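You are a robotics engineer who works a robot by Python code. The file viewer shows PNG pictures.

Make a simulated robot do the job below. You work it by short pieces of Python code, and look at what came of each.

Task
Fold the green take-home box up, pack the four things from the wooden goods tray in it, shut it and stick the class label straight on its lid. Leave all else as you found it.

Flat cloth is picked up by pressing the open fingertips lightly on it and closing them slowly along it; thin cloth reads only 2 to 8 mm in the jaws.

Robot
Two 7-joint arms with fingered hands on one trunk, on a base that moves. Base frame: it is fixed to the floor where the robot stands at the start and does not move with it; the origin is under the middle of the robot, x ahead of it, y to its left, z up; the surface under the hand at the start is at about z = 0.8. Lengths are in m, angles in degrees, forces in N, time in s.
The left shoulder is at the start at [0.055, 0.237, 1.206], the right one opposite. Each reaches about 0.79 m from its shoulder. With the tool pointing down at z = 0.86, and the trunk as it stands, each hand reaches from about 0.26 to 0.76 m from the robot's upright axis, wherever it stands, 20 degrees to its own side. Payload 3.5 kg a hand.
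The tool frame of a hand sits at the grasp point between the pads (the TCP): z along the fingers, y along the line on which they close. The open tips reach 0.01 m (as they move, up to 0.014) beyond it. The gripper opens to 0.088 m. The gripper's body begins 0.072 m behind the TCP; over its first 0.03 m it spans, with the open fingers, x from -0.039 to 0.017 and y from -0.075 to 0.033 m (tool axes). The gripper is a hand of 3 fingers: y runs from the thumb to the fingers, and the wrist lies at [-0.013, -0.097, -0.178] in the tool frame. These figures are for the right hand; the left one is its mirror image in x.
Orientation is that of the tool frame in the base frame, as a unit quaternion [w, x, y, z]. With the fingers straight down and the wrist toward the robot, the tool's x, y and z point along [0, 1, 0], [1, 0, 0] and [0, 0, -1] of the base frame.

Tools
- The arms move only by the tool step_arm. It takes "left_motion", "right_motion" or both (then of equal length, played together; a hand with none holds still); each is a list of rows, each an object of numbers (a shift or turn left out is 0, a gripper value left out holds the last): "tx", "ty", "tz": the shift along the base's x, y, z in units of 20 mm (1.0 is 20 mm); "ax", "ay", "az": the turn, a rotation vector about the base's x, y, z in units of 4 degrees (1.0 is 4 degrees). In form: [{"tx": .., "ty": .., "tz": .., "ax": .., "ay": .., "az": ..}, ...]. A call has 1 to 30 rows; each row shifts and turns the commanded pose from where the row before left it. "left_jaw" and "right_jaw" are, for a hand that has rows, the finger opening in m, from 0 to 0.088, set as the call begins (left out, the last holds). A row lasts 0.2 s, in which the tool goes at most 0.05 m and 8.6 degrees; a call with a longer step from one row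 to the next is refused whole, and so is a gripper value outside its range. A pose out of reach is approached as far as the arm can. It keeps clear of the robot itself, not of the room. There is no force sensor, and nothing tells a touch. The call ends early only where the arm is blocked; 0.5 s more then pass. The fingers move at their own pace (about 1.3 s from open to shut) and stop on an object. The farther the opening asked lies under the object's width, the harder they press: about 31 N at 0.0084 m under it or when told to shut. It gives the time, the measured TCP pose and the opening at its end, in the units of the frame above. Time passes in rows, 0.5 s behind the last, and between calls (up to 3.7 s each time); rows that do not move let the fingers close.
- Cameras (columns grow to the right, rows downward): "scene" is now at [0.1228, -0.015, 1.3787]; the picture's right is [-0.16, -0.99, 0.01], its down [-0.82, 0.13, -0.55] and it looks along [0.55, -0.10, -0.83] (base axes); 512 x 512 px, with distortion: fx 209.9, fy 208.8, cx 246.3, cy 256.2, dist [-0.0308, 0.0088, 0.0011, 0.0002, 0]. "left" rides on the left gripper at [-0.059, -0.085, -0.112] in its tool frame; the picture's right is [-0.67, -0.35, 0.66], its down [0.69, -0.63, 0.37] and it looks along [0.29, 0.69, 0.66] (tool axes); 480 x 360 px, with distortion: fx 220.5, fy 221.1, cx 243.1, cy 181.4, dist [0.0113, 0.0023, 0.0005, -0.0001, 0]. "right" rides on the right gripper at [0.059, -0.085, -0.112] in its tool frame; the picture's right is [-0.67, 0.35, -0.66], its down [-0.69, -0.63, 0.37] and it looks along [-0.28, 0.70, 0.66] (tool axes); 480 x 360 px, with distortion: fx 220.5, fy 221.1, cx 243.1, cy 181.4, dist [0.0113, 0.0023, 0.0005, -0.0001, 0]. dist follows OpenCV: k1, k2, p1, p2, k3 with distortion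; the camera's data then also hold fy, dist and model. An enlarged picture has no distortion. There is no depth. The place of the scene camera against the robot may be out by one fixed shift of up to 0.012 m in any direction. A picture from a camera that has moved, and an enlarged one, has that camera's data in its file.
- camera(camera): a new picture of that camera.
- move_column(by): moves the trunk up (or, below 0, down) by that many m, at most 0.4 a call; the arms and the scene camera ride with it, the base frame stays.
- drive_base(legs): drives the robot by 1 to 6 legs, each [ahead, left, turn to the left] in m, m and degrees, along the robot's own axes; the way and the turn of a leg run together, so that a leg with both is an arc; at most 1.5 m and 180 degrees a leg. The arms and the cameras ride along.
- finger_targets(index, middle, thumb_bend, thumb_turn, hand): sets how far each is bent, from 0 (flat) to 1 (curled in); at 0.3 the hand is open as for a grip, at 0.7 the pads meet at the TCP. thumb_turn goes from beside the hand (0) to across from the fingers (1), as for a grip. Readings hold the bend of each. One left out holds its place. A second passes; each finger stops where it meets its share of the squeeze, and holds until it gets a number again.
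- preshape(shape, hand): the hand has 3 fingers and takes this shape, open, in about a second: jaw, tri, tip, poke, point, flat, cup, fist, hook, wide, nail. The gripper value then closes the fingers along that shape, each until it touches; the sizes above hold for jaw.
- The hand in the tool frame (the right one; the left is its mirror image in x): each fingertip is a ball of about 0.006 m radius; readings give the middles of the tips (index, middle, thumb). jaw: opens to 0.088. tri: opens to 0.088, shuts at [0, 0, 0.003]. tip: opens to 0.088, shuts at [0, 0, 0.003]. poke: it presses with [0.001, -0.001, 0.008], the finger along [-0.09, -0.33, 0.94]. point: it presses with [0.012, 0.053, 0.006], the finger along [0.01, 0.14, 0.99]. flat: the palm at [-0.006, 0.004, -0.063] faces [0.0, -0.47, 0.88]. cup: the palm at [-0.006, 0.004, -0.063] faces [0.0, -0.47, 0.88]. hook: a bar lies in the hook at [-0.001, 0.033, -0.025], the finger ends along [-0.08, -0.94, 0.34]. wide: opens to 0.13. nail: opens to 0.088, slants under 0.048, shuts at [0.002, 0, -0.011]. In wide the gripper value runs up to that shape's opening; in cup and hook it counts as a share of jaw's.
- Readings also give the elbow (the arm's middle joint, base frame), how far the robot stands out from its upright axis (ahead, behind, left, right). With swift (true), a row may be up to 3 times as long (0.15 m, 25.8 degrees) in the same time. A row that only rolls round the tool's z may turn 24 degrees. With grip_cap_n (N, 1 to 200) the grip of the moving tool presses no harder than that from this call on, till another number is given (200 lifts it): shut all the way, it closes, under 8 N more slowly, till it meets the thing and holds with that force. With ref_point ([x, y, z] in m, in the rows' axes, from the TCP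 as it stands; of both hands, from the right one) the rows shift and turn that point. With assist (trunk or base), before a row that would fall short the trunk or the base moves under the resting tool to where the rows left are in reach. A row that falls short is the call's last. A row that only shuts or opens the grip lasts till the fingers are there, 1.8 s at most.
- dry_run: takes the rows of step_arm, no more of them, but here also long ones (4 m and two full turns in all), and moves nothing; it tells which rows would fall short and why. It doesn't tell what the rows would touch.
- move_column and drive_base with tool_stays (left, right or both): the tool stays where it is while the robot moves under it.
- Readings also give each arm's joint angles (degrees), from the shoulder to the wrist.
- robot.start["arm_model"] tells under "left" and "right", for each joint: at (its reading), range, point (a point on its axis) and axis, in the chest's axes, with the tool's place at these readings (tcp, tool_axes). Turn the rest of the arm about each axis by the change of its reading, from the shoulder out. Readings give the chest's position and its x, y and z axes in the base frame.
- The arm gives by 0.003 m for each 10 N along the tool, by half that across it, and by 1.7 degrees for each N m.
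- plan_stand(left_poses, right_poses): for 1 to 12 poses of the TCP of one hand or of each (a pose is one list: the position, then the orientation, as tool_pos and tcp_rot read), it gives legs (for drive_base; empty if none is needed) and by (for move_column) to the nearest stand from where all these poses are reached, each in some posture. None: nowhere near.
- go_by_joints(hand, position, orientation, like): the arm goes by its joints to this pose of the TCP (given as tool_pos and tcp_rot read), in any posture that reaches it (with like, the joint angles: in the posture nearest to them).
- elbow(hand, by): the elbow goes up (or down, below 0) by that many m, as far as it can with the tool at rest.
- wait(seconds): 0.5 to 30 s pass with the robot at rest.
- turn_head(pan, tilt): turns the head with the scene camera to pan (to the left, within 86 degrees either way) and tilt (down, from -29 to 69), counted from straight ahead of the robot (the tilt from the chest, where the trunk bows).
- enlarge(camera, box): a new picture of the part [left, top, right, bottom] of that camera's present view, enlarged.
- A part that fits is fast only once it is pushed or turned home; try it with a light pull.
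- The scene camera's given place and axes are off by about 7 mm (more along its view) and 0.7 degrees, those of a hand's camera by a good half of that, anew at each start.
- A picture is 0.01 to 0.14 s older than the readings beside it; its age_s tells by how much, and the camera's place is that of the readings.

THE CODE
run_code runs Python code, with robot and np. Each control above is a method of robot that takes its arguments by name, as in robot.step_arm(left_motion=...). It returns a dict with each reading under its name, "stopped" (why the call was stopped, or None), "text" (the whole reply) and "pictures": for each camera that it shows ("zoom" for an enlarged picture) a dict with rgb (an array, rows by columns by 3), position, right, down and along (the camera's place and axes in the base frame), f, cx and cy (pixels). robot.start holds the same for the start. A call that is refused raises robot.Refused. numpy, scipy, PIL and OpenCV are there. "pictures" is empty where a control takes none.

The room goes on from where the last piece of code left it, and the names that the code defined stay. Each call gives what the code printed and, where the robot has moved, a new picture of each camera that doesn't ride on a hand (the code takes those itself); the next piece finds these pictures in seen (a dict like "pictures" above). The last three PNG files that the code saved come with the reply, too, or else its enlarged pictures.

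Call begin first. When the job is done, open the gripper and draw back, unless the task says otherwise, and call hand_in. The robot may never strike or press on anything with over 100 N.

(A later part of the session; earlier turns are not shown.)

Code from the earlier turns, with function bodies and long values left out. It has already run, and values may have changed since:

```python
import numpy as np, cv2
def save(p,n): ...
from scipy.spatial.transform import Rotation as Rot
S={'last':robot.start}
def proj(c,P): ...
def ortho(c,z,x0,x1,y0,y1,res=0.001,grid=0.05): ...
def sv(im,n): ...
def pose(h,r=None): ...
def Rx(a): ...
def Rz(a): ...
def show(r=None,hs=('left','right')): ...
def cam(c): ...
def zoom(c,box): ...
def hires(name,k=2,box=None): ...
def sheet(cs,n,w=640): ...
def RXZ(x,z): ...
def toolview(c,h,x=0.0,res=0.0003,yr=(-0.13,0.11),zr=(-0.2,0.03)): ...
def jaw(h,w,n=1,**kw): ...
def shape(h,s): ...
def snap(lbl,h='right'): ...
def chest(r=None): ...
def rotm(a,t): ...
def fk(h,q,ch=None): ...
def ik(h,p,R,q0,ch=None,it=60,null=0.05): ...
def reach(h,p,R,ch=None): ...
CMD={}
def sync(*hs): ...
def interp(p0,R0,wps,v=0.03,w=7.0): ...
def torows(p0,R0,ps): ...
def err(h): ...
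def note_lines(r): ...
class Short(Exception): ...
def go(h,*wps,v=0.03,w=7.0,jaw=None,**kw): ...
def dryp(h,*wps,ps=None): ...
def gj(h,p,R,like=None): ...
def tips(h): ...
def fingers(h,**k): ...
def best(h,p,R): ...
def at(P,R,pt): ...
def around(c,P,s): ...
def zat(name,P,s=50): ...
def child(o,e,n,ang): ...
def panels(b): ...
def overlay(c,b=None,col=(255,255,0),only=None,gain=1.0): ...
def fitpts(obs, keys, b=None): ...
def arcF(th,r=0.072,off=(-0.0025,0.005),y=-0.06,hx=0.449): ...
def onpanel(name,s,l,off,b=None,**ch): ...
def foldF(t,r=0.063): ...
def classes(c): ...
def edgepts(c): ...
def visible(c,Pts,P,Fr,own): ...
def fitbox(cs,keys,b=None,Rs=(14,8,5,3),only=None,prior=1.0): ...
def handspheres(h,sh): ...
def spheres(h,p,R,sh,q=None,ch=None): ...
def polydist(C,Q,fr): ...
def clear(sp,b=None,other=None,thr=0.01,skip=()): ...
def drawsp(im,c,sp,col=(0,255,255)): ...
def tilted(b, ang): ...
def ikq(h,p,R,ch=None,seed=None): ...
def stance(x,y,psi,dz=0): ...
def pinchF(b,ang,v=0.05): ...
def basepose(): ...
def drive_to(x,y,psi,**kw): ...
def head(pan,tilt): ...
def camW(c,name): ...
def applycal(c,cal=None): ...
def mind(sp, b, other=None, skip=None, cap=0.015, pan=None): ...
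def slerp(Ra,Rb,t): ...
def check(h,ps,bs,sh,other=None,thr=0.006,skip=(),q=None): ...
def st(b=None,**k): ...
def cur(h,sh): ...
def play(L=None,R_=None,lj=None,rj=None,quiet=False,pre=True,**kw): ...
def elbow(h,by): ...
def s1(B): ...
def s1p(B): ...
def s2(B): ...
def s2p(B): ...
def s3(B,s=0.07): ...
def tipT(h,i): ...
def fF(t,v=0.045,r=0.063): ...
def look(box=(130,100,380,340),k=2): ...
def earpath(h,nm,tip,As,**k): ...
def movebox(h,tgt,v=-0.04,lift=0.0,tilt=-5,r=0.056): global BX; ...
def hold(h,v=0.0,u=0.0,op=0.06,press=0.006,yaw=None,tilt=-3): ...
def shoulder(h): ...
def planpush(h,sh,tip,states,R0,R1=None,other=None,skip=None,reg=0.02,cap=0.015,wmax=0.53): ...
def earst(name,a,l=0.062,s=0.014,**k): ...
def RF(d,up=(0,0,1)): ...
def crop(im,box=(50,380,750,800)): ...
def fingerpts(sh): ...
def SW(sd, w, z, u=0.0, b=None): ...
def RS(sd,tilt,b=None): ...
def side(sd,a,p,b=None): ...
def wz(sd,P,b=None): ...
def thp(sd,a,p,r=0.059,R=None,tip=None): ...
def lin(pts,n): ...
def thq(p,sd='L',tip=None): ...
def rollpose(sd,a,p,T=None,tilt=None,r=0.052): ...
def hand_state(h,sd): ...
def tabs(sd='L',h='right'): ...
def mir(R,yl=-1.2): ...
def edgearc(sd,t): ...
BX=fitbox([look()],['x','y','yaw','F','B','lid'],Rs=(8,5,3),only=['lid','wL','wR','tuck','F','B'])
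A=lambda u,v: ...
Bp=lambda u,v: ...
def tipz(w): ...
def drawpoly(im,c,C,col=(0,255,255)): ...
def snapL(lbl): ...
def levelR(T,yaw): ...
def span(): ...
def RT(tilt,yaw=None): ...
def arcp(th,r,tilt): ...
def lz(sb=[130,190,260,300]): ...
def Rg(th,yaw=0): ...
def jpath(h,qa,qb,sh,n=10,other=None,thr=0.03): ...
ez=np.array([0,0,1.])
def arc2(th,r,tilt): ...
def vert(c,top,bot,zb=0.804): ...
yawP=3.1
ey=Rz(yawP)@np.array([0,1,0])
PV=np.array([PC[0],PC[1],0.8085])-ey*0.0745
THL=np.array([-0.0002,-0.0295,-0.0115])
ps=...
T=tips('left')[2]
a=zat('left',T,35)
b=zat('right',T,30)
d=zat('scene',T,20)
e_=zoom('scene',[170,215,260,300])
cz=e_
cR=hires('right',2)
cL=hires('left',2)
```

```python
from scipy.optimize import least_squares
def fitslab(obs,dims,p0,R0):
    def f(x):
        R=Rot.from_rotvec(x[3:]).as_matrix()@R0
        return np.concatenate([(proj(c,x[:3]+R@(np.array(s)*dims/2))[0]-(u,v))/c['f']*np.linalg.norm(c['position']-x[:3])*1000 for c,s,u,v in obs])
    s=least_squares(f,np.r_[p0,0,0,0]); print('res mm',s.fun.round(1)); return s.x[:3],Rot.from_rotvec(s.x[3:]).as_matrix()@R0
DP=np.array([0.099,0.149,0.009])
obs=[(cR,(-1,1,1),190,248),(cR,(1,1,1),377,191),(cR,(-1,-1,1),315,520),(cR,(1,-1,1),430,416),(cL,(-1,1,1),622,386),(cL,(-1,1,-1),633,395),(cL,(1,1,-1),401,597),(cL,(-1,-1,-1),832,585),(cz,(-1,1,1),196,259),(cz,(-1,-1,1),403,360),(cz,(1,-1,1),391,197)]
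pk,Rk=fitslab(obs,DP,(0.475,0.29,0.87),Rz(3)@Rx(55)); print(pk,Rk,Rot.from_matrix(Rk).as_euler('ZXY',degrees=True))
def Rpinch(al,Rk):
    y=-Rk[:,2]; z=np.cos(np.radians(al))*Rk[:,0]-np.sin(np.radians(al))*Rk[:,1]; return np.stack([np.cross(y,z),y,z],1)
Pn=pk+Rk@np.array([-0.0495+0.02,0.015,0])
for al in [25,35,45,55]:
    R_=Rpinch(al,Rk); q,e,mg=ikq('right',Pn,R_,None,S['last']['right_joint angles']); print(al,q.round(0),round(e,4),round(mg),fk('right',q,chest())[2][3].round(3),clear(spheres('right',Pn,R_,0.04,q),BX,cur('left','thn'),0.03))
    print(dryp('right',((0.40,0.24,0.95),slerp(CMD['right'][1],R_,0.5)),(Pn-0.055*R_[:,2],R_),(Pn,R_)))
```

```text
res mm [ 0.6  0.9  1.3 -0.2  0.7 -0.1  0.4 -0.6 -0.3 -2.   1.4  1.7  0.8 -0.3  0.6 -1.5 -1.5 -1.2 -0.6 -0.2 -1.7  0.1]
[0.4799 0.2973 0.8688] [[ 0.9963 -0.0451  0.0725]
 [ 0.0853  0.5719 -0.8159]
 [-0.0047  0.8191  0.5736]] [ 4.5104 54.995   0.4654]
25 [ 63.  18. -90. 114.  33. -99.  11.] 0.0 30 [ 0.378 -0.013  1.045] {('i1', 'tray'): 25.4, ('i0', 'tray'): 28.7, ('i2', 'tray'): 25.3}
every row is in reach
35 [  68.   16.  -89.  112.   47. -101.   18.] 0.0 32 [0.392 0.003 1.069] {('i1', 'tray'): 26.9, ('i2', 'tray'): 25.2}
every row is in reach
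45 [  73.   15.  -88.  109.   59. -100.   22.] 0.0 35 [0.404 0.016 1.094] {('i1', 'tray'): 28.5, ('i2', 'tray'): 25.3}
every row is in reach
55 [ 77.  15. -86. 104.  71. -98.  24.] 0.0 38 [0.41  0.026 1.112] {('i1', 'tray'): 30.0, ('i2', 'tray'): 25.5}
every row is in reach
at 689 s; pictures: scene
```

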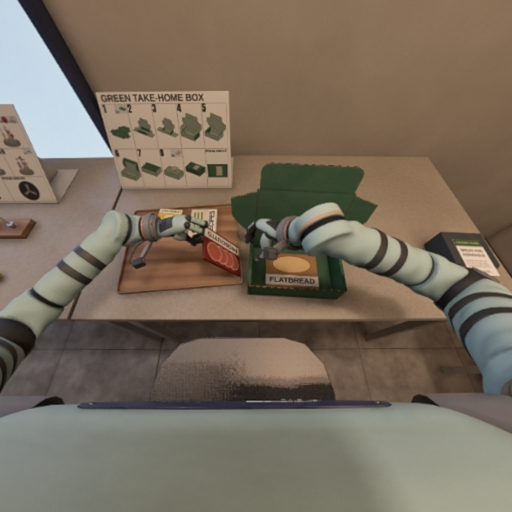

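```python
def slabclear(sp,pk,Rk,D):
    C,Rr,N=sp; X=np.abs((C-pk)@Rk)-D/2; d=np.linalg.norm(np.maximum(X,0),axis=1)+np.minimum(X.max(1),0)-Rr; i=d.argmin(); return str(N[i]),round(float(d[i])*1000,1)
Rn=Rpinch(30,Rk)
wp=[((0.385,0.23,0.95),slerp(CMD['right'][1],Rn,0.4)),(Pn-0.065*Rn[:,2],Rn),(Pn-0.03*Rn[:,2],Rn,0.02),(Pn,Rn,0.015)]
q0=S['last']['right_joint angles']; ok=True
for P_,R_ in interp(*CMD['right'],wp,0.035,8):
    q0,e,mg=ikq('right',P_,R_,None,q0); sp=spheres('right',P_,R_,0.04,q0); sc=slabclear(sp,pk,Rk,DP); cc=clear(sp,BX,cur('left','thn'),0.012); print(P_.round(3),round(mg),sc,cc); ok&=sc[1]>6 and not cc
if ok:
    go('right',*wp,v=0.035,w=8)
    c1=cam('right')
    r=jaw('right',0.0,grip_cap_n=12); print(r['right_opening'])
    sv(sheet([c1,cam('right'),cam('left')],2,700),'l.png')
```

```text
[0.441 0.217 0.937] 14 ('i2', 78.9) {}
[0.431 0.219 0.939] 12 ('i2', 76.2) {}
[0.422 0.221 0.941] 10 ('i2', 73.5) {}
[0.413 0.224 0.944] 8 ('i2', 71.0) {}
[0.404 0.226 0.946] 7 ('i2', 69.9) {}
[0.394 0.228 0.948] 5 ('i2', 70.4) {}
[0.385 0.23  0.95 ] 4 ('m1', 72.4) {}
[0.386 0.239 0.946] 6 ('m1', 60.9) {}
[0.386 0.247 0.942] 8 ('m1', 50.0) {}
[0.387 0.256 0.937] 10 ('m1', 39.9) {}
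[0.388 0.265 0.933] 12 ('m1', 31.4) {}
[0.389 0.274 0.929] 14 ('m1', 25.6) {}
[0.389 0.282 0.925] 16 ('m1', 23.7) {}
[0.39  0.291 0.921] 18 ('m2', 22.2) {}
[0.391 0.3   0.916] 20 ('m2', 22.5) {}
[0.392 0.308 0.912] 22 ('m2', 24.8) {}
[0.392 0.317 0.908] 24 ('m2', 30.1) {}
[0.408 0.313 0.901] 26 ('m2', 19.6) {}
[0.423 0.31  0.894] 27 ('m2', 15.5) {}
[0.437 0.307 0.887] 29 ('m2', 15.5) {}
[0.45  0.303 0.881] 31 ('m2', 15.5) {}
right at [0.4513 0.3052 0.8803] err mm [ 1.4  1.8 -0.9] deg [-0.3  0.2 -0.1] op 0.0401
0.0055
at 695 s; pictures: scene, l.png
```

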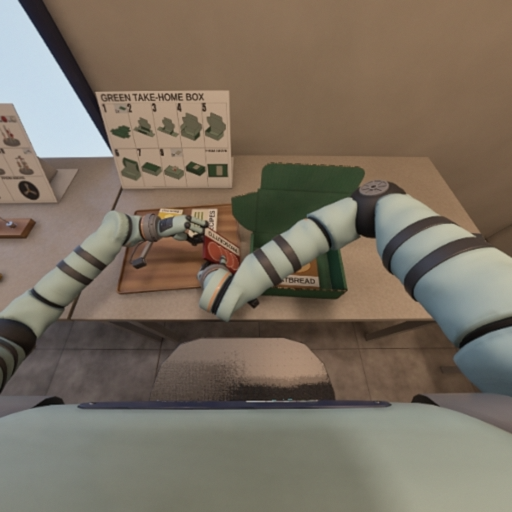

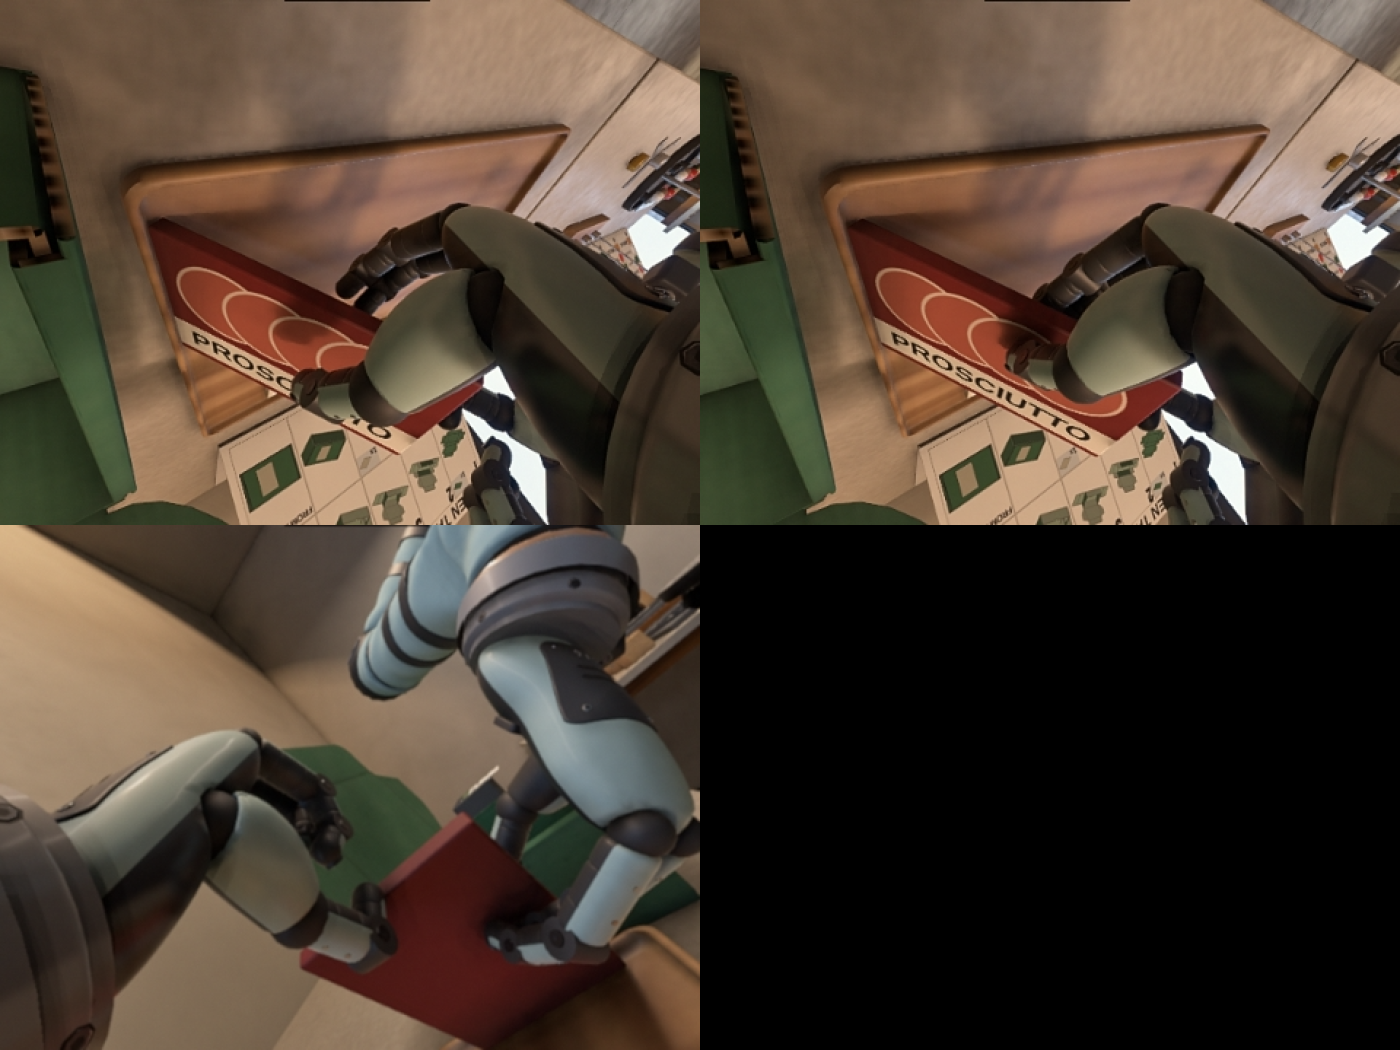

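```python
u_=Rk[:,1]; n_=Rk[:,2]
pl,Rl=CMD['left']
RLp=np.stack([np.cross(n_,-u_),n_,-u_],1); PL=pk+u_*(0.0745-0.02)
go('left',(pl+u_*0.012,Rl,0.006),(PL+u_*0.06,RLp))
shape('left','jaw'); jaw('left',0.034)
q,e,mg=ikq('left',PL,RLp,None,S['last']['left_joint angles']); print(q.round(0),mg,clear(spheres('left',PL,RLp,0.034,q),BX,cur('right',0.006),0.02))
cL=hires('left',2); cR=hires('right',2)
def slabov(c,pk,Rk,D):
    im=c['rgb'].copy()
    for s in (-1,1): drawpoly(im,c,np.array([pk+Rk@(np.array([a,b,s])*D/2) for a,b in [(-1,-1),(1,-1),(1,1),(-1,1)]]))
    return im
sv(sheet([slabov(cL,pk,Rk,DP),slabov(cR,pk,Rk,DP)],2,800),'l.png')
```

```text
left at [0.4761 0.3639 0.9611] err mm [ 1.4  1.1 -1.4] deg [0.  0.3 0.2] op 0.0116
[ 21.  36. -21. 103. 121. -72. -44.] 40.61850524151386 {}
at 700 s; pictures: scene, l.png
```

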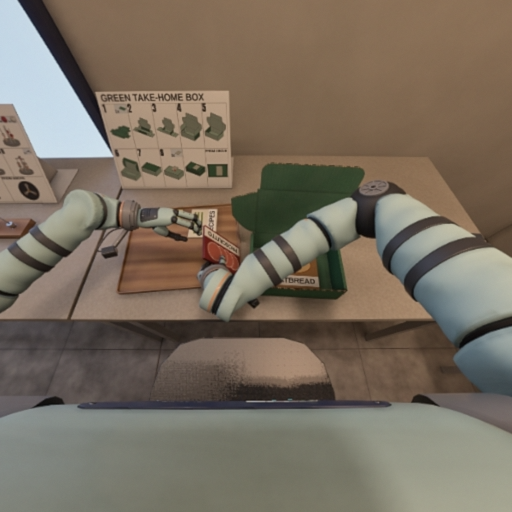

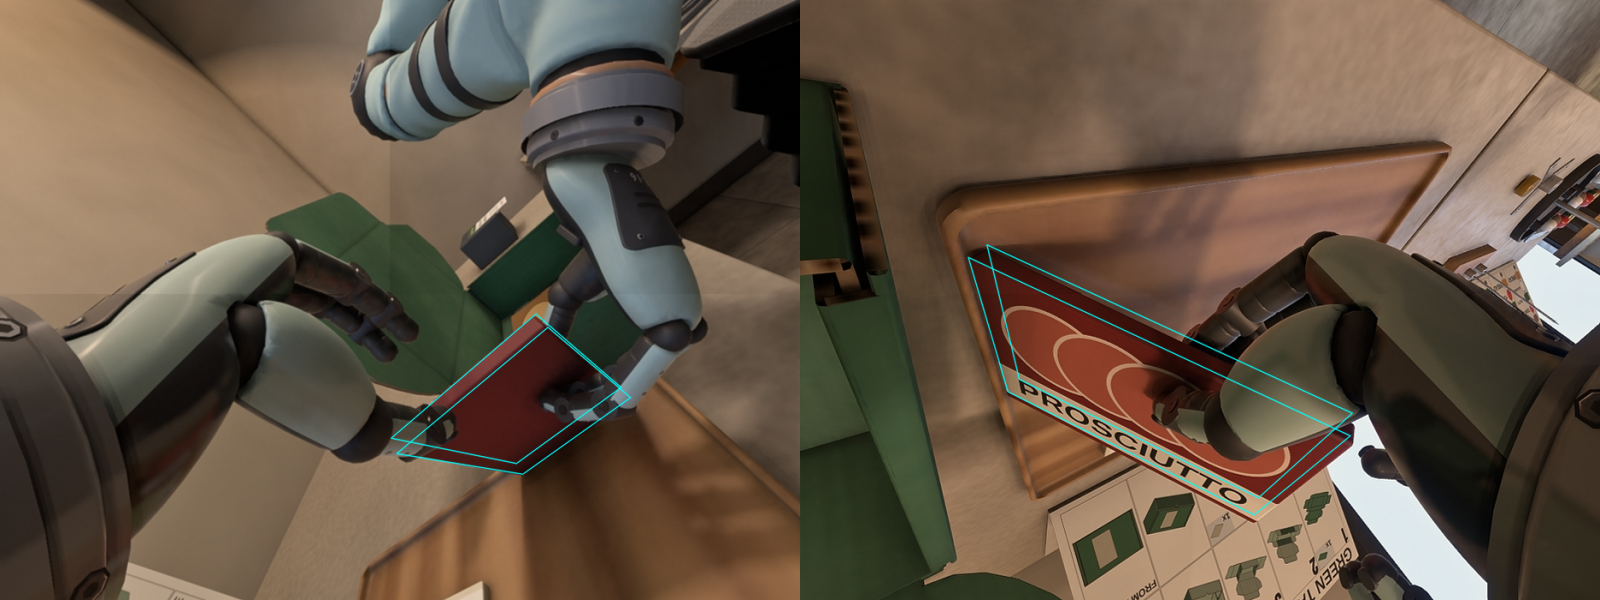

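```python
go('left',(PL,RLp),v=0.015)
r=jaw('left',0.0,grip_cap_n=20); print(r['left_opening'])
jaw('right',0.035,grip_cap_n=200)
go('right',(Pn-0.07*Rn[:,2],Rn,0.02),((0.385,0.23,0.96),slerp(Rg(22,20),Rn,0.5)),((0.41,0.08,1.0),Rg(35,35)),((0.42,-0.12,1.0),Rg(25,45)),v=0.035,w=8)
print(S['last']['left_opening']); show()
sv(sheet([slabov(hires('left',2),pk,Rk,DP),slabov(zoom('scene',[170,215,260,300]),pk,Rk,DP)],2,800),'l.png')
```

```text
left at [0.4777 0.3296 0.9118] err mm [ 0.3  1.1 -1.6] deg [-0.1  0.3  0.2] op 0.0334
0.0069
right at [ 0.4185 -0.1195  0.9979] err mm [-1.5  0.5 -2.1] deg [ 0.  -0.   0.2] op 0.0339
0.0055
left [0.4776 0.328  0.912 ] z [ 0.043 -0.571 -0.82 ] y [ 0.078 -0.816  0.573] open 0.0055 jaw elb [0.238 0.677 1.007] j [26.1, 47.3, -33.5, 103.7, 129.1, -56.9, -53.8]
right [ 0.4185 -0.1195  0.9979] z [-0.3    0.298 -0.906] y [0.704 0.71  0.   ] open 0.0339 jaw elb [ 0.13  -0.304  1.178] j [-1.5, 86.8, 1.3, 107.1, 147.2, -77.4, -8.8]
t 711.1 stopped None chest [0.0686 0.2395 1.2005]
at 711 s; pictures: scene, l.png
```

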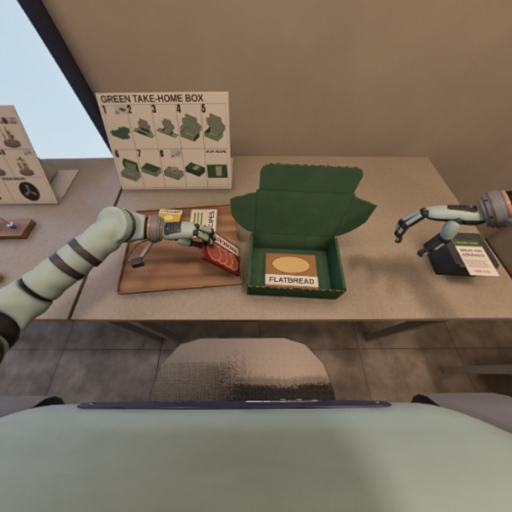

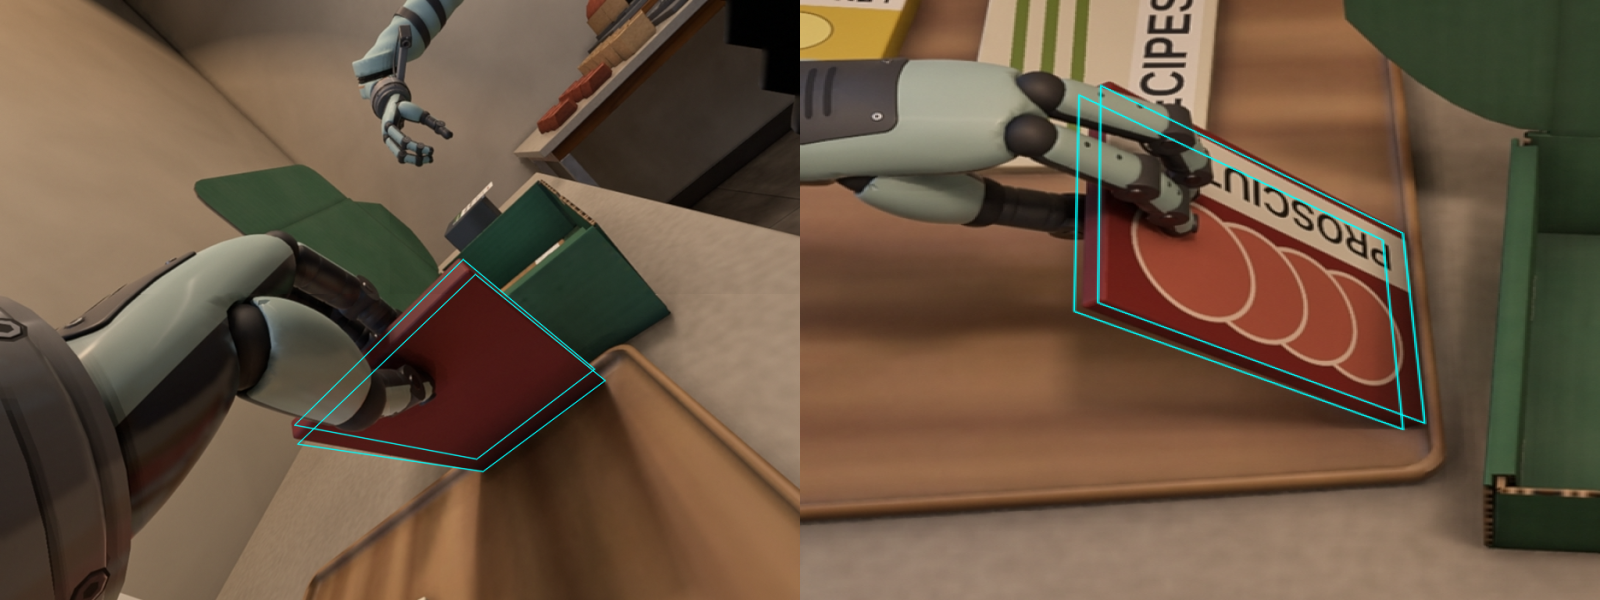

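```python
c=look((230,220,360,310)); sv(ortho(c,0.816,0.34,0.58,-0.06,0.26,res=0.0004,grid=0.02),'o.png')
print(S['last']['left_fingertips'], {k:v for k,v in S['last'].items() if 'bend' in k or 'finger' in k})
print(BX)
```

```text
[[-0.0049, 0.0098, 0.0025], [0.0092, 0.011, 0.0029], [0.0013, -0.0056, 0.0026]] {'left_bend': [0.67, 0.66, 0.7, 1.0], 'left_fingertips': [[-0.0049, 0.0098, 0.0025], [0.0092, 0.011, 0.0029], [0.0013, -0.0056, 0.0026]], 'right_bend': [0.54, 0.54, 0.54, 1.0], 'right_fingertips': [[0.0049, 0.024, 0.0038], [-0.0086, 0.0225, 0.003], [0.0001, -0.0247, 0.0032]]}
{'x': 0.4510242597119751, 'y': 0.09840361978539762, 'yaw': -3.837078109153775, 'z': 0.8015, 'pitch': 0, 'roll': 0, 'F': 89.19162093260076, 'B': 84.64792208165876, 'eFL': 90, 'eFR': 90, 'eBL': 90, 'eBR': 90, 'sL': 90, 'sR': 90, 'pL': 90, 'pR': 90, 'iL': 90, 'iR': 90, 'lid': 2.401055238536163, 'wL': 0, 'wR': 1.391349383371277, 'tuck': 0}
at 711 s; pictures: o.png
```

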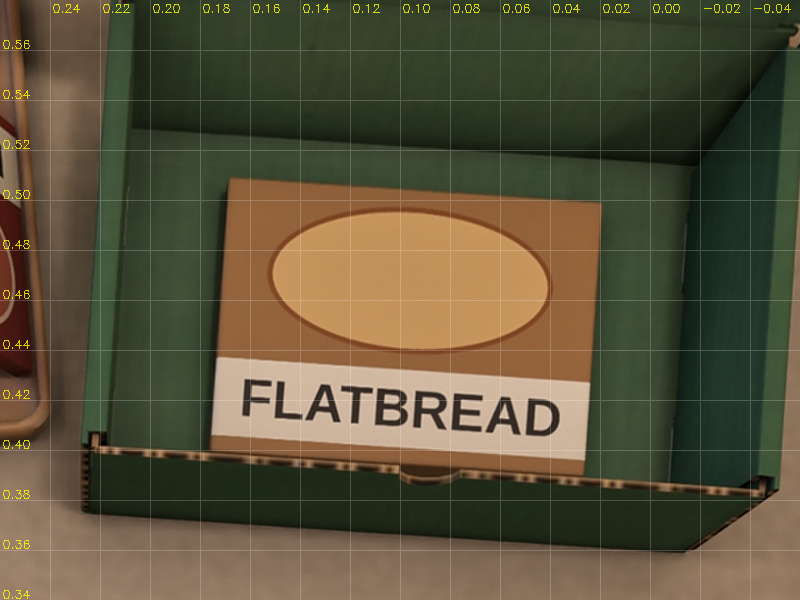

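```python
def boxpt(u,v,z): return np.array([BX['x'],BX['y'],0])+Rz(BX['yaw'])@np.array([u,v,0])+ez*z
def packpose(F,th,yaw,s=0.129):
    Rk_=Rz(yaw)@Rx(th); return (np.array(F)+Rk_[:,1]*s, np.stack([Rk_[:,0],Rk_[:,2],-Rk_[:,1]],1))
def slabpts(p,R,D,s):  # slab held at its end
    g=[(a,b,c) for a in np.linspace(-D[0]/2,D[0]/2,5) for b in (-D[2]/2,D[2]/2) for c in np.linspace(s-D[1],s,9)]
    C=np.array(g)@R.T+p; return C,np.zeros(len(C)),np.array(['pack']*len(C))
F0=pk-u_*0.0745; yb=BX['yaw']
wp=[packpose(F0+[0,0.006,0.004],62,4.5),packpose(F0+[-0.005,0.02,0.025],82,2),packpose((0.46,0.27,0.90),85,yb),packpose(boxpt(0,0.04,0.90),85,yb),packpose(boxpt(0,-0.04,0.86),72,yb),packpose(boxpt(0,-0.088,0.83),45,yb),packpose(boxpt(0,-0.094,0.8105),33,yb)]
q0=S['last']['left_joint angles']
for P_,R_ in interp(*CMD['left'],wp,0.03,7):
    q0,e,mg=ikq('left',P_,R_,None,q0); print(P_.round(3),round(mg),clear(spheres('left',P_,R_,0.006,q0),BX,None,0.015),clear(slabpts(P_,R_,DP,0.129),BX,None,0.015,[('pack','tray'),('pack','table')]))
print(dryp('left',*wp))
```

```text
[0.478 0.325 0.92 ] 39 {} {}
[0.479 0.321 0.926] 38 {} {}
[0.478 0.312 0.937] 35 {} {}
[0.478 0.302 0.949] 33 {} {}
[0.478 0.293 0.96 ] 33 {} {}
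[0.472 0.289 0.983] 31 {} {}
[0.466 0.285 1.006] 30 {} {}
[0.461 0.281 1.029] 30 {} {}
[0.459 0.255 1.029] 31 {} {}
[0.458 0.229 1.029] 33 {} {}
[0.457 0.202 1.029] 35 {} {}
[0.456 0.176 1.029] 38 {} {}
[0.454 0.15  1.029] 41 {} {}
[0.453 0.132 1.013] 42 {} {}
[0.452 0.115 0.998] 44 {} {}
[0.451 0.098 0.983] 44 {} {}
[0.451 0.099 0.967] 43 {} {}
[0.451 0.1   0.952] 42 {} {}
[0.451 0.101 0.937] 38 {} {}
[0.451 0.102 0.921] 33 {} {}
[0.452 0.107 0.901] 28 {} {('pack', 'base'): 13.8}
[0.452 0.113 0.881] 22 {('palm', 'eBL'): 14.5, ('flange', 'eBL'): 4.6, ('brk', 'sL'): 14.2, ('palm', 'sL'): 4.4, ('flange', 'sL'): -3.8, ('brk', 'pL'): 14.2, ('palm', 'pL'): 4.4, ('flange', 'pL'): -3.8, ('palm', 'iL'): 6.2, ('flange', 'iL'): 0.7} {('pack', 'base'): 4.2}
every row is in reach
at 711 s; pictures: scene
```

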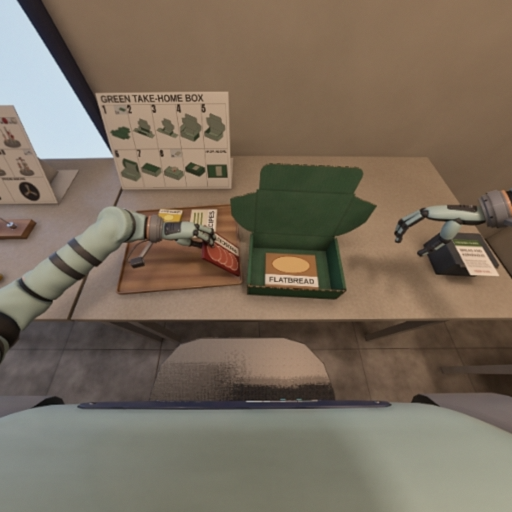

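```python
wp=wp[:5]+[packpose(boxpt(0,-0.085,0.835),55,yb),packpose(boxpt(0,-0.094,0.816),45,yb)]
go('left',*wp,v=0.03,w=6)
p,R=pose('left'); Rk=np.stack([R[:,0],-R[:,2],R[:,1]],1); pk=p+R[:,2]*0.0545
print(S['last']['left_opening'],clear(cur('left',0.006),BX,None,0.025))
cz=zoom('scene',[235,215,355,305]); cR=hires('right',2); cL=hires('left',2)
sv(sheet([slabov(cL,pk,Rk,DP),slabov(cz,pk,Rk,DP)],2,800),'l.png')
```

```text
left at [0.4509 0.0946 0.9063] err mm [ 0.1 -1.  -0.9] deg [ 0.4 -0.1  0.2] op 0.0051
0.0051 {}
at 717 s; pictures: scene, l.png
```

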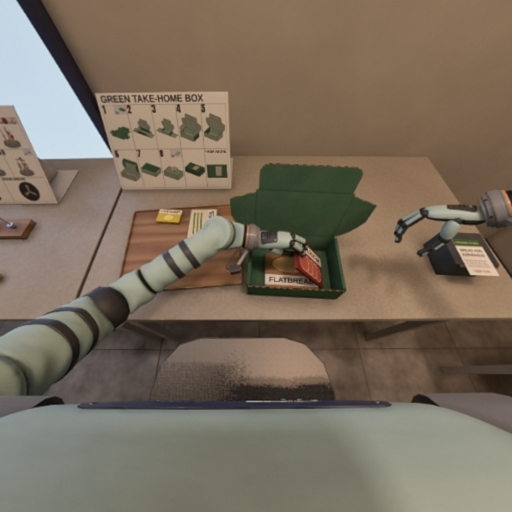

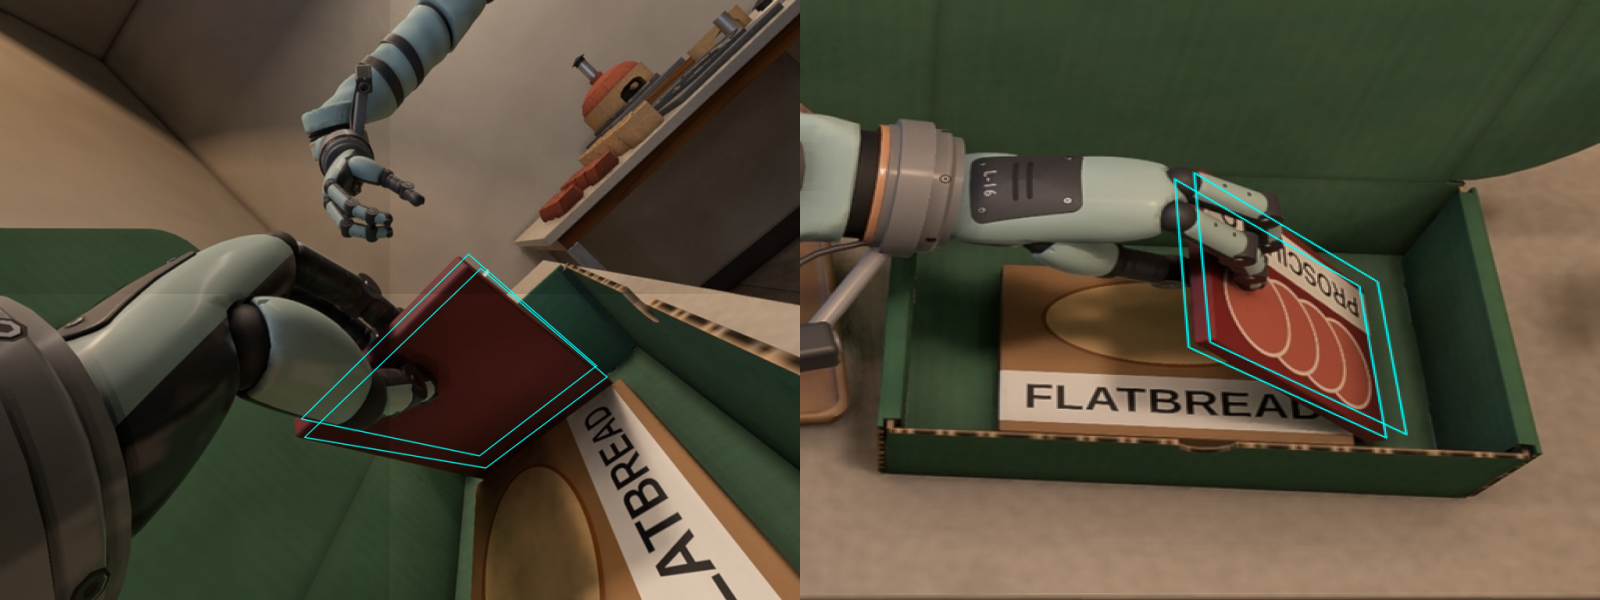

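```python
p,R=CMD['left']; go('left',(p+[0,-0.001,-0.003],R),quiet=True)
fingers('left',index=0.2,middle=0.2); TH=tipT('left',2); print(TH,S['last']['left_bend'],tips('left'))
def thp(v,z,tilt): return at(boxpt(0,v,z),RT(tilt,yb),TH)
def tharc(ph,rho,tilt): return thp(-0.0755+rho*np.cos(np.radians(ph)),0.8155+rho*np.sin(np.radians(ph)),tilt)
wp=[tharc(38,0.115,-36),tharc(28,0.119,-27),tharc(18,0.123,-18),tharc(10,0.127,-10),tharc(5,0.131,-4),thp(0.066,0.8245,0),thp(0.069,0.8255,2)]
q0=S['last']['left_joint angles']; ok=True
for P_,R_ in wp:
    q0,e,mg=ikq('left',P_,R_,None,q0); cc=clear(spheres('left',P_,R_,0.003,q0),BX,None,0.012); print(P_.round(3),round(mg),cc,(P_+R_@tipT('left',0)).round(3))
print(dryp('left',*wp))
sv(sheet([cam('left'),zoom('scene',[235,215,355,305])],2,800),'l.png')
```

```text
[ 0.0005 -0.0063  0.0025] [0.27, 0.26, 0.72, 1.0] [[0.44   0.0578 0.9401]
 [0.4582 0.0527 0.9397]
 [0.4514 0.0978 0.8978]]
[0.451 0.11  0.892] 39 {} [0.44  0.068 0.922]
[0.452 0.123 0.876] 41 {} [0.441 0.077 0.899]
[0.453 0.135 0.858] 42 {} [0.441 0.085 0.873]
[0.453 0.142 0.841] 42 {} [0.442 0.091 0.849]
[0.454 0.147 0.83 ] 42 {} [0.442 0.096 0.832]
[0.455 0.158 0.827] 43 {} [0.443 0.106 0.826]
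[0.455 0.161 0.828] 43 {} [0.443 0.109 0.825]
every row is in reach
at 718 s; pictures: scene, l.png
```

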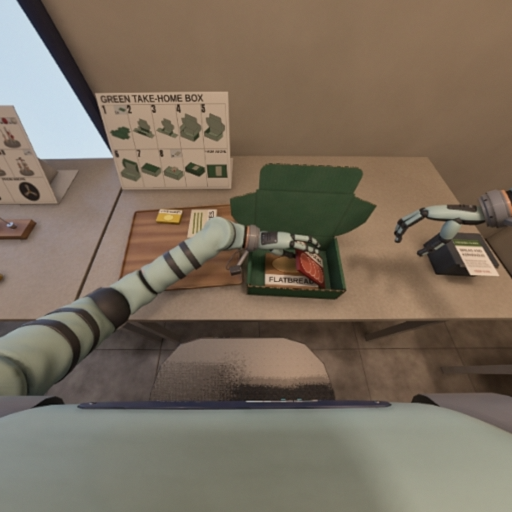

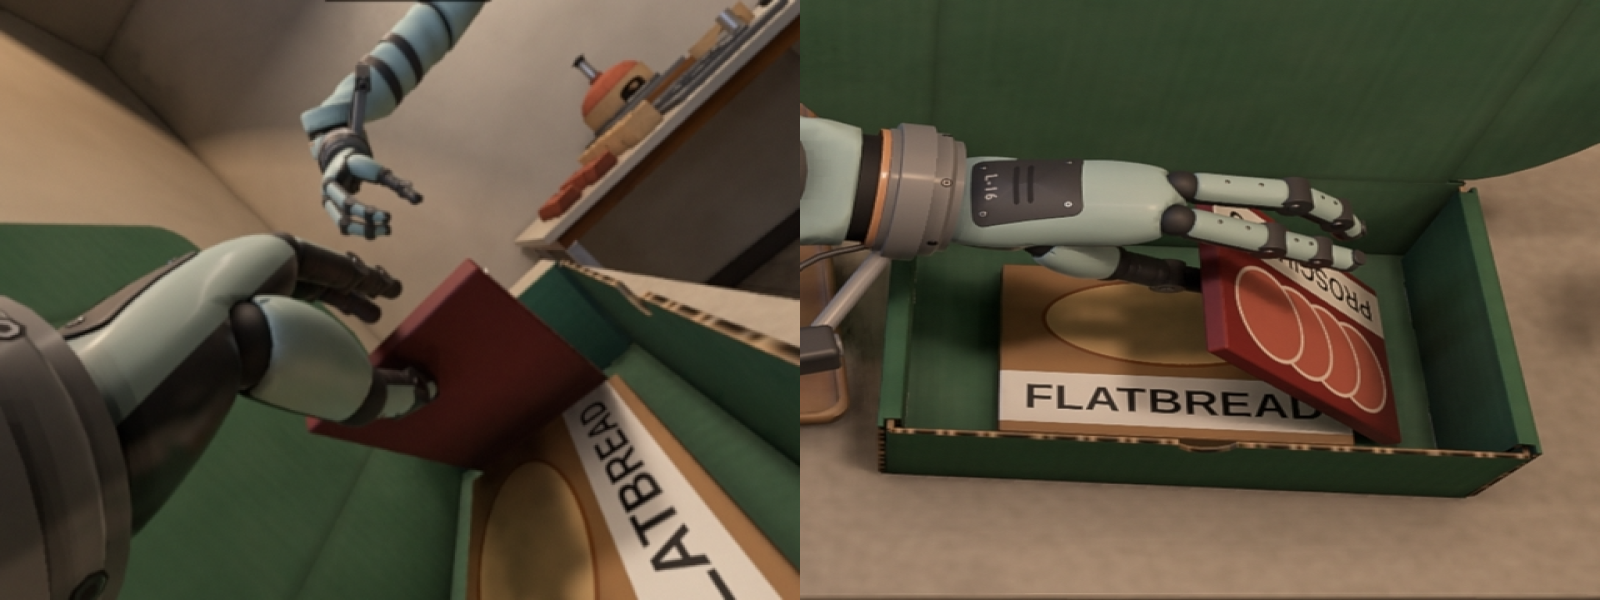

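```python
fingers('left',index=0.0,middle=0.0); print(S['last']['left_fingertips'])
wp=[tharc(38,0.117,-38),tharc(28,0.121,-31),tharc(18,0.125,-24),tharc(10,0.128,-16),tharc(5,0.131,-10),thp(0.064,0.8245,-6),thp(0.069,0.8255,-3)]
q0=S['last']['left_joint angles']; ok=True
for P_,R_ in wp:
    q0,e,mg=ikq('left',P_,R_,None,q0); cc=clear(spheres('left',P_,R_,0.003,q0),BX,None,0.015); print(P_.round(3),round(mg),cc,(P_+R_@tipT('left',0)).round(3)); ok&=all(v>4 for v in cc.values())
if ok:
    go('left',*wp[:5],v=0.012,w=5); c1=zoom('scene',[235,215,355,305])
    go('left',*wp[5:],v=0.005,w=3)
    sv(sheet([c1,cam('left'),zoom('scene',[235,215,355,305])],2,800),'l.png')
```

```text
[[-0.0081, 0.0775, -0.0168], [0.0089, 0.0881, -0.0159], [-0.0006, -0.0072, 0.0028]]
[0.451 0.112 0.893] 38 {} [0.44  0.062 0.954]
[0.452 0.126 0.878] 39 {} [0.44  0.068 0.932]
[0.453 0.137 0.859] 41 {} [0.441 0.074 0.906]
[0.454 0.144 0.842] 42 {} [0.441 0.074 0.879]
[0.454 0.148 0.83 ] 42 {} [0.441 0.075 0.86 ]
[0.454 0.156 0.828] 43 {} [0.441 0.082 0.852]
[0.455 0.161 0.828] 43 {('t0', 'pL'): 13.3, ('t0', 'iL'): 13.3} [0.442 0.085 0.849]
left at [0.4535 0.1476 0.83  ] err mm [-0.3  0.1 -0.5] deg [ 0.2 -0.1  0.2] op 0.0777
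left at [0.4548 0.1612 0.8281] err mm [ 0.1  0.  -0.2] deg [-0.   0.2  0.2] op 0.0747
at 723 s; pictures: scene, l.png
```

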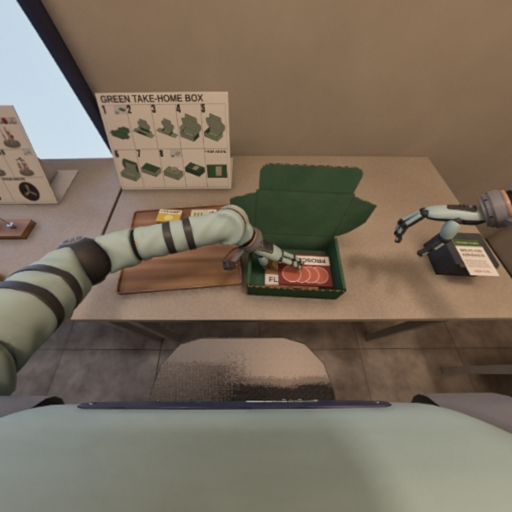

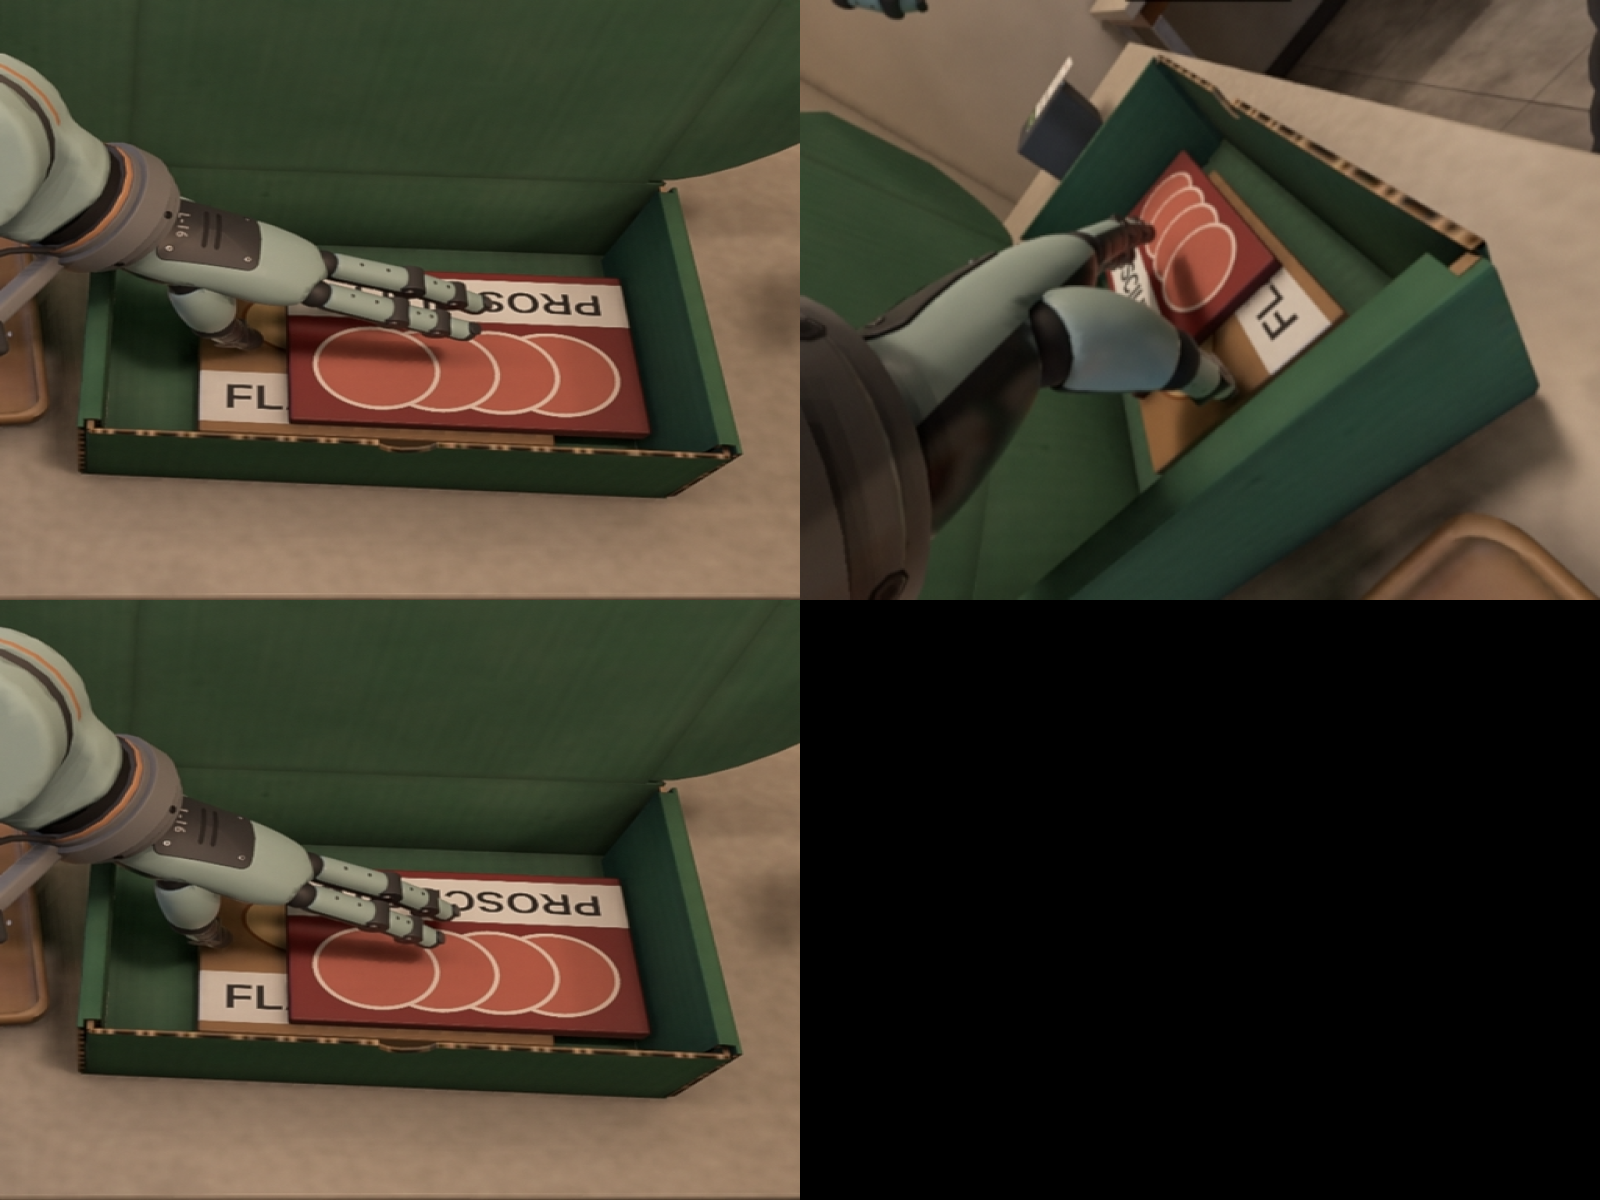

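```python
p,R=CMD['left']; go('left',(p+[0,-0.005,0.03],R),(boxpt(0,-0.025,0.865),RT(0,yb)),v=0.02)
shape('left','jaw'); jaw('left',0.025,grip_cap_n=200)
go('left',(boxpt(0,-0.03,0.839),RT(0,yb)),v=0.015)
for z in [0.8355,0.8335,0.832]:
    go('left',(boxpt(0,-0.03,z),RT(0,yb)))
sv(sheet([cam('left'),zoom('scene',[235,215,355,305])],2,800),'l.png')
```

```text
left at [0.4485 0.0735 0.8631] err mm [-0.9  0.1 -1.9] deg [ 0.2  0.1 -0.1] op 0.0749
left at [0.4494 0.0694 0.8372] err mm [ 0.3  1.  -1.8] deg [ 0.2  0.  -0.1] op 0.0255
left at [0.4493 0.0688 0.8367] err mm [0.3 0.3 1.2] deg [ 0.1  0.  -0.1] op 0.0253
left at [0.4491 0.0687 0.8364] err mm [0.1 0.2 2.9] deg [ 0.1  0.  -0.1] op 0.026
left at [0.4493 0.0683 0.8368] err mm [ 0.3 -0.2  4.8] deg [ 0.2  0.  -0.1] op 0.0228
at 730 s; pictures: scene, l.png
```

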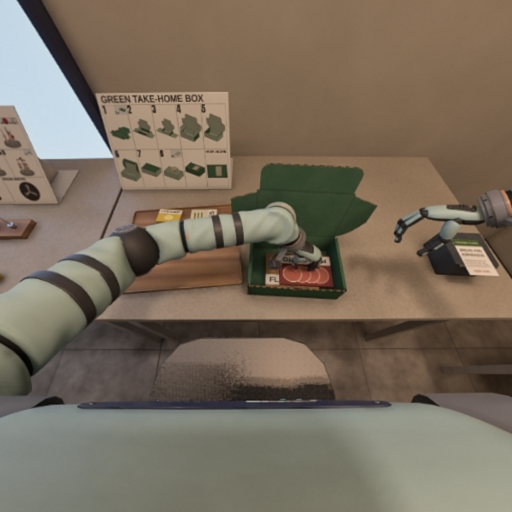

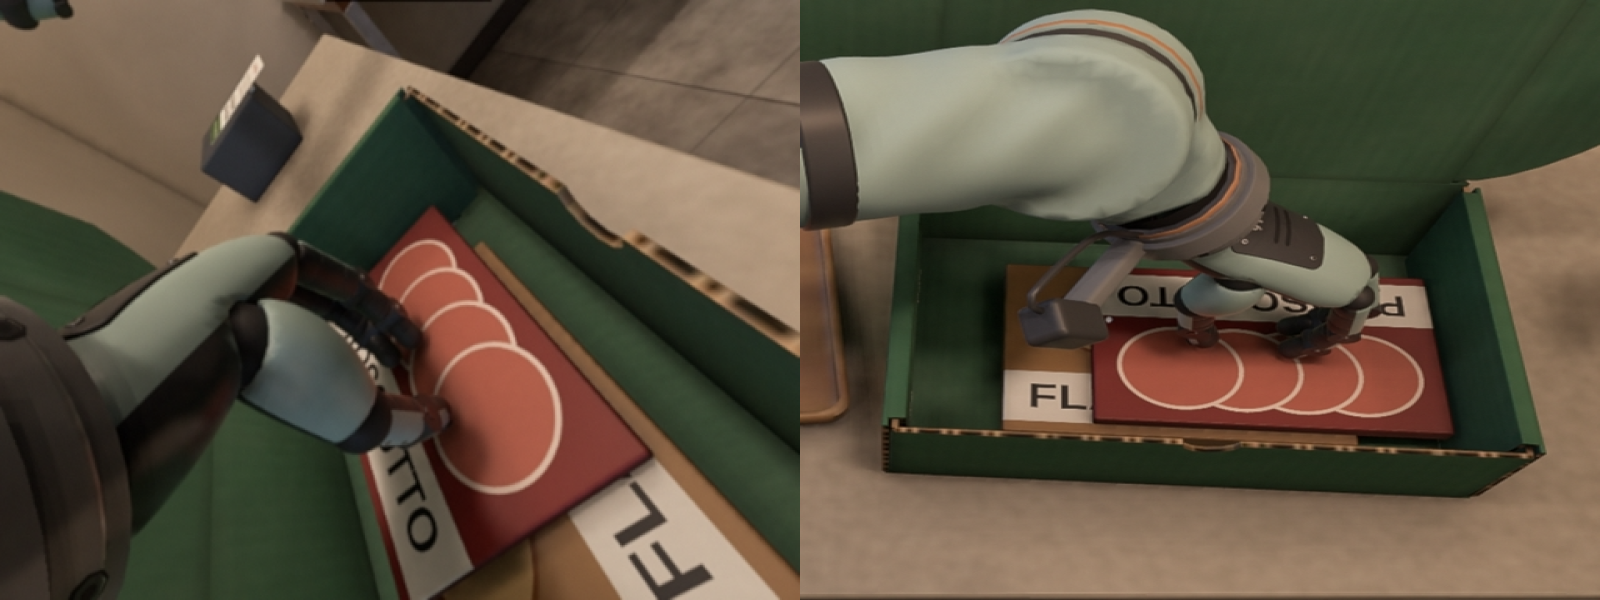

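```python
go('left',(boxpt(0,-0.03,0.8358),RT(0,yb)),(boxpt(0,0.004,0.8358),RT(0,yb),0.005))
go('left',(boxpt(0,0.004,0.90),RT(0,yb)),((0.45,0.3,0.97),RT(0,yb)),((0.48,0.45,0.95),RT(-10,0)))
c=look((90,180,360,310)); sv(ortho(c,0.815,0.34,0.78,-0.06,0.7,res=0.0005),'o.png')
```

```text
left at [0.4511 0.1021 0.8363] err mm [-0.2 -0.3  0.5] deg [ 0.1 -0.1  0. ] op 0.0256
left at [0.479  0.4505 0.9485] err mm [-1.   0.5 -1.5] deg [ 0.2 -0.1 -0.1] op 0.0244
at 737 s; pictures: scene, o.png
```

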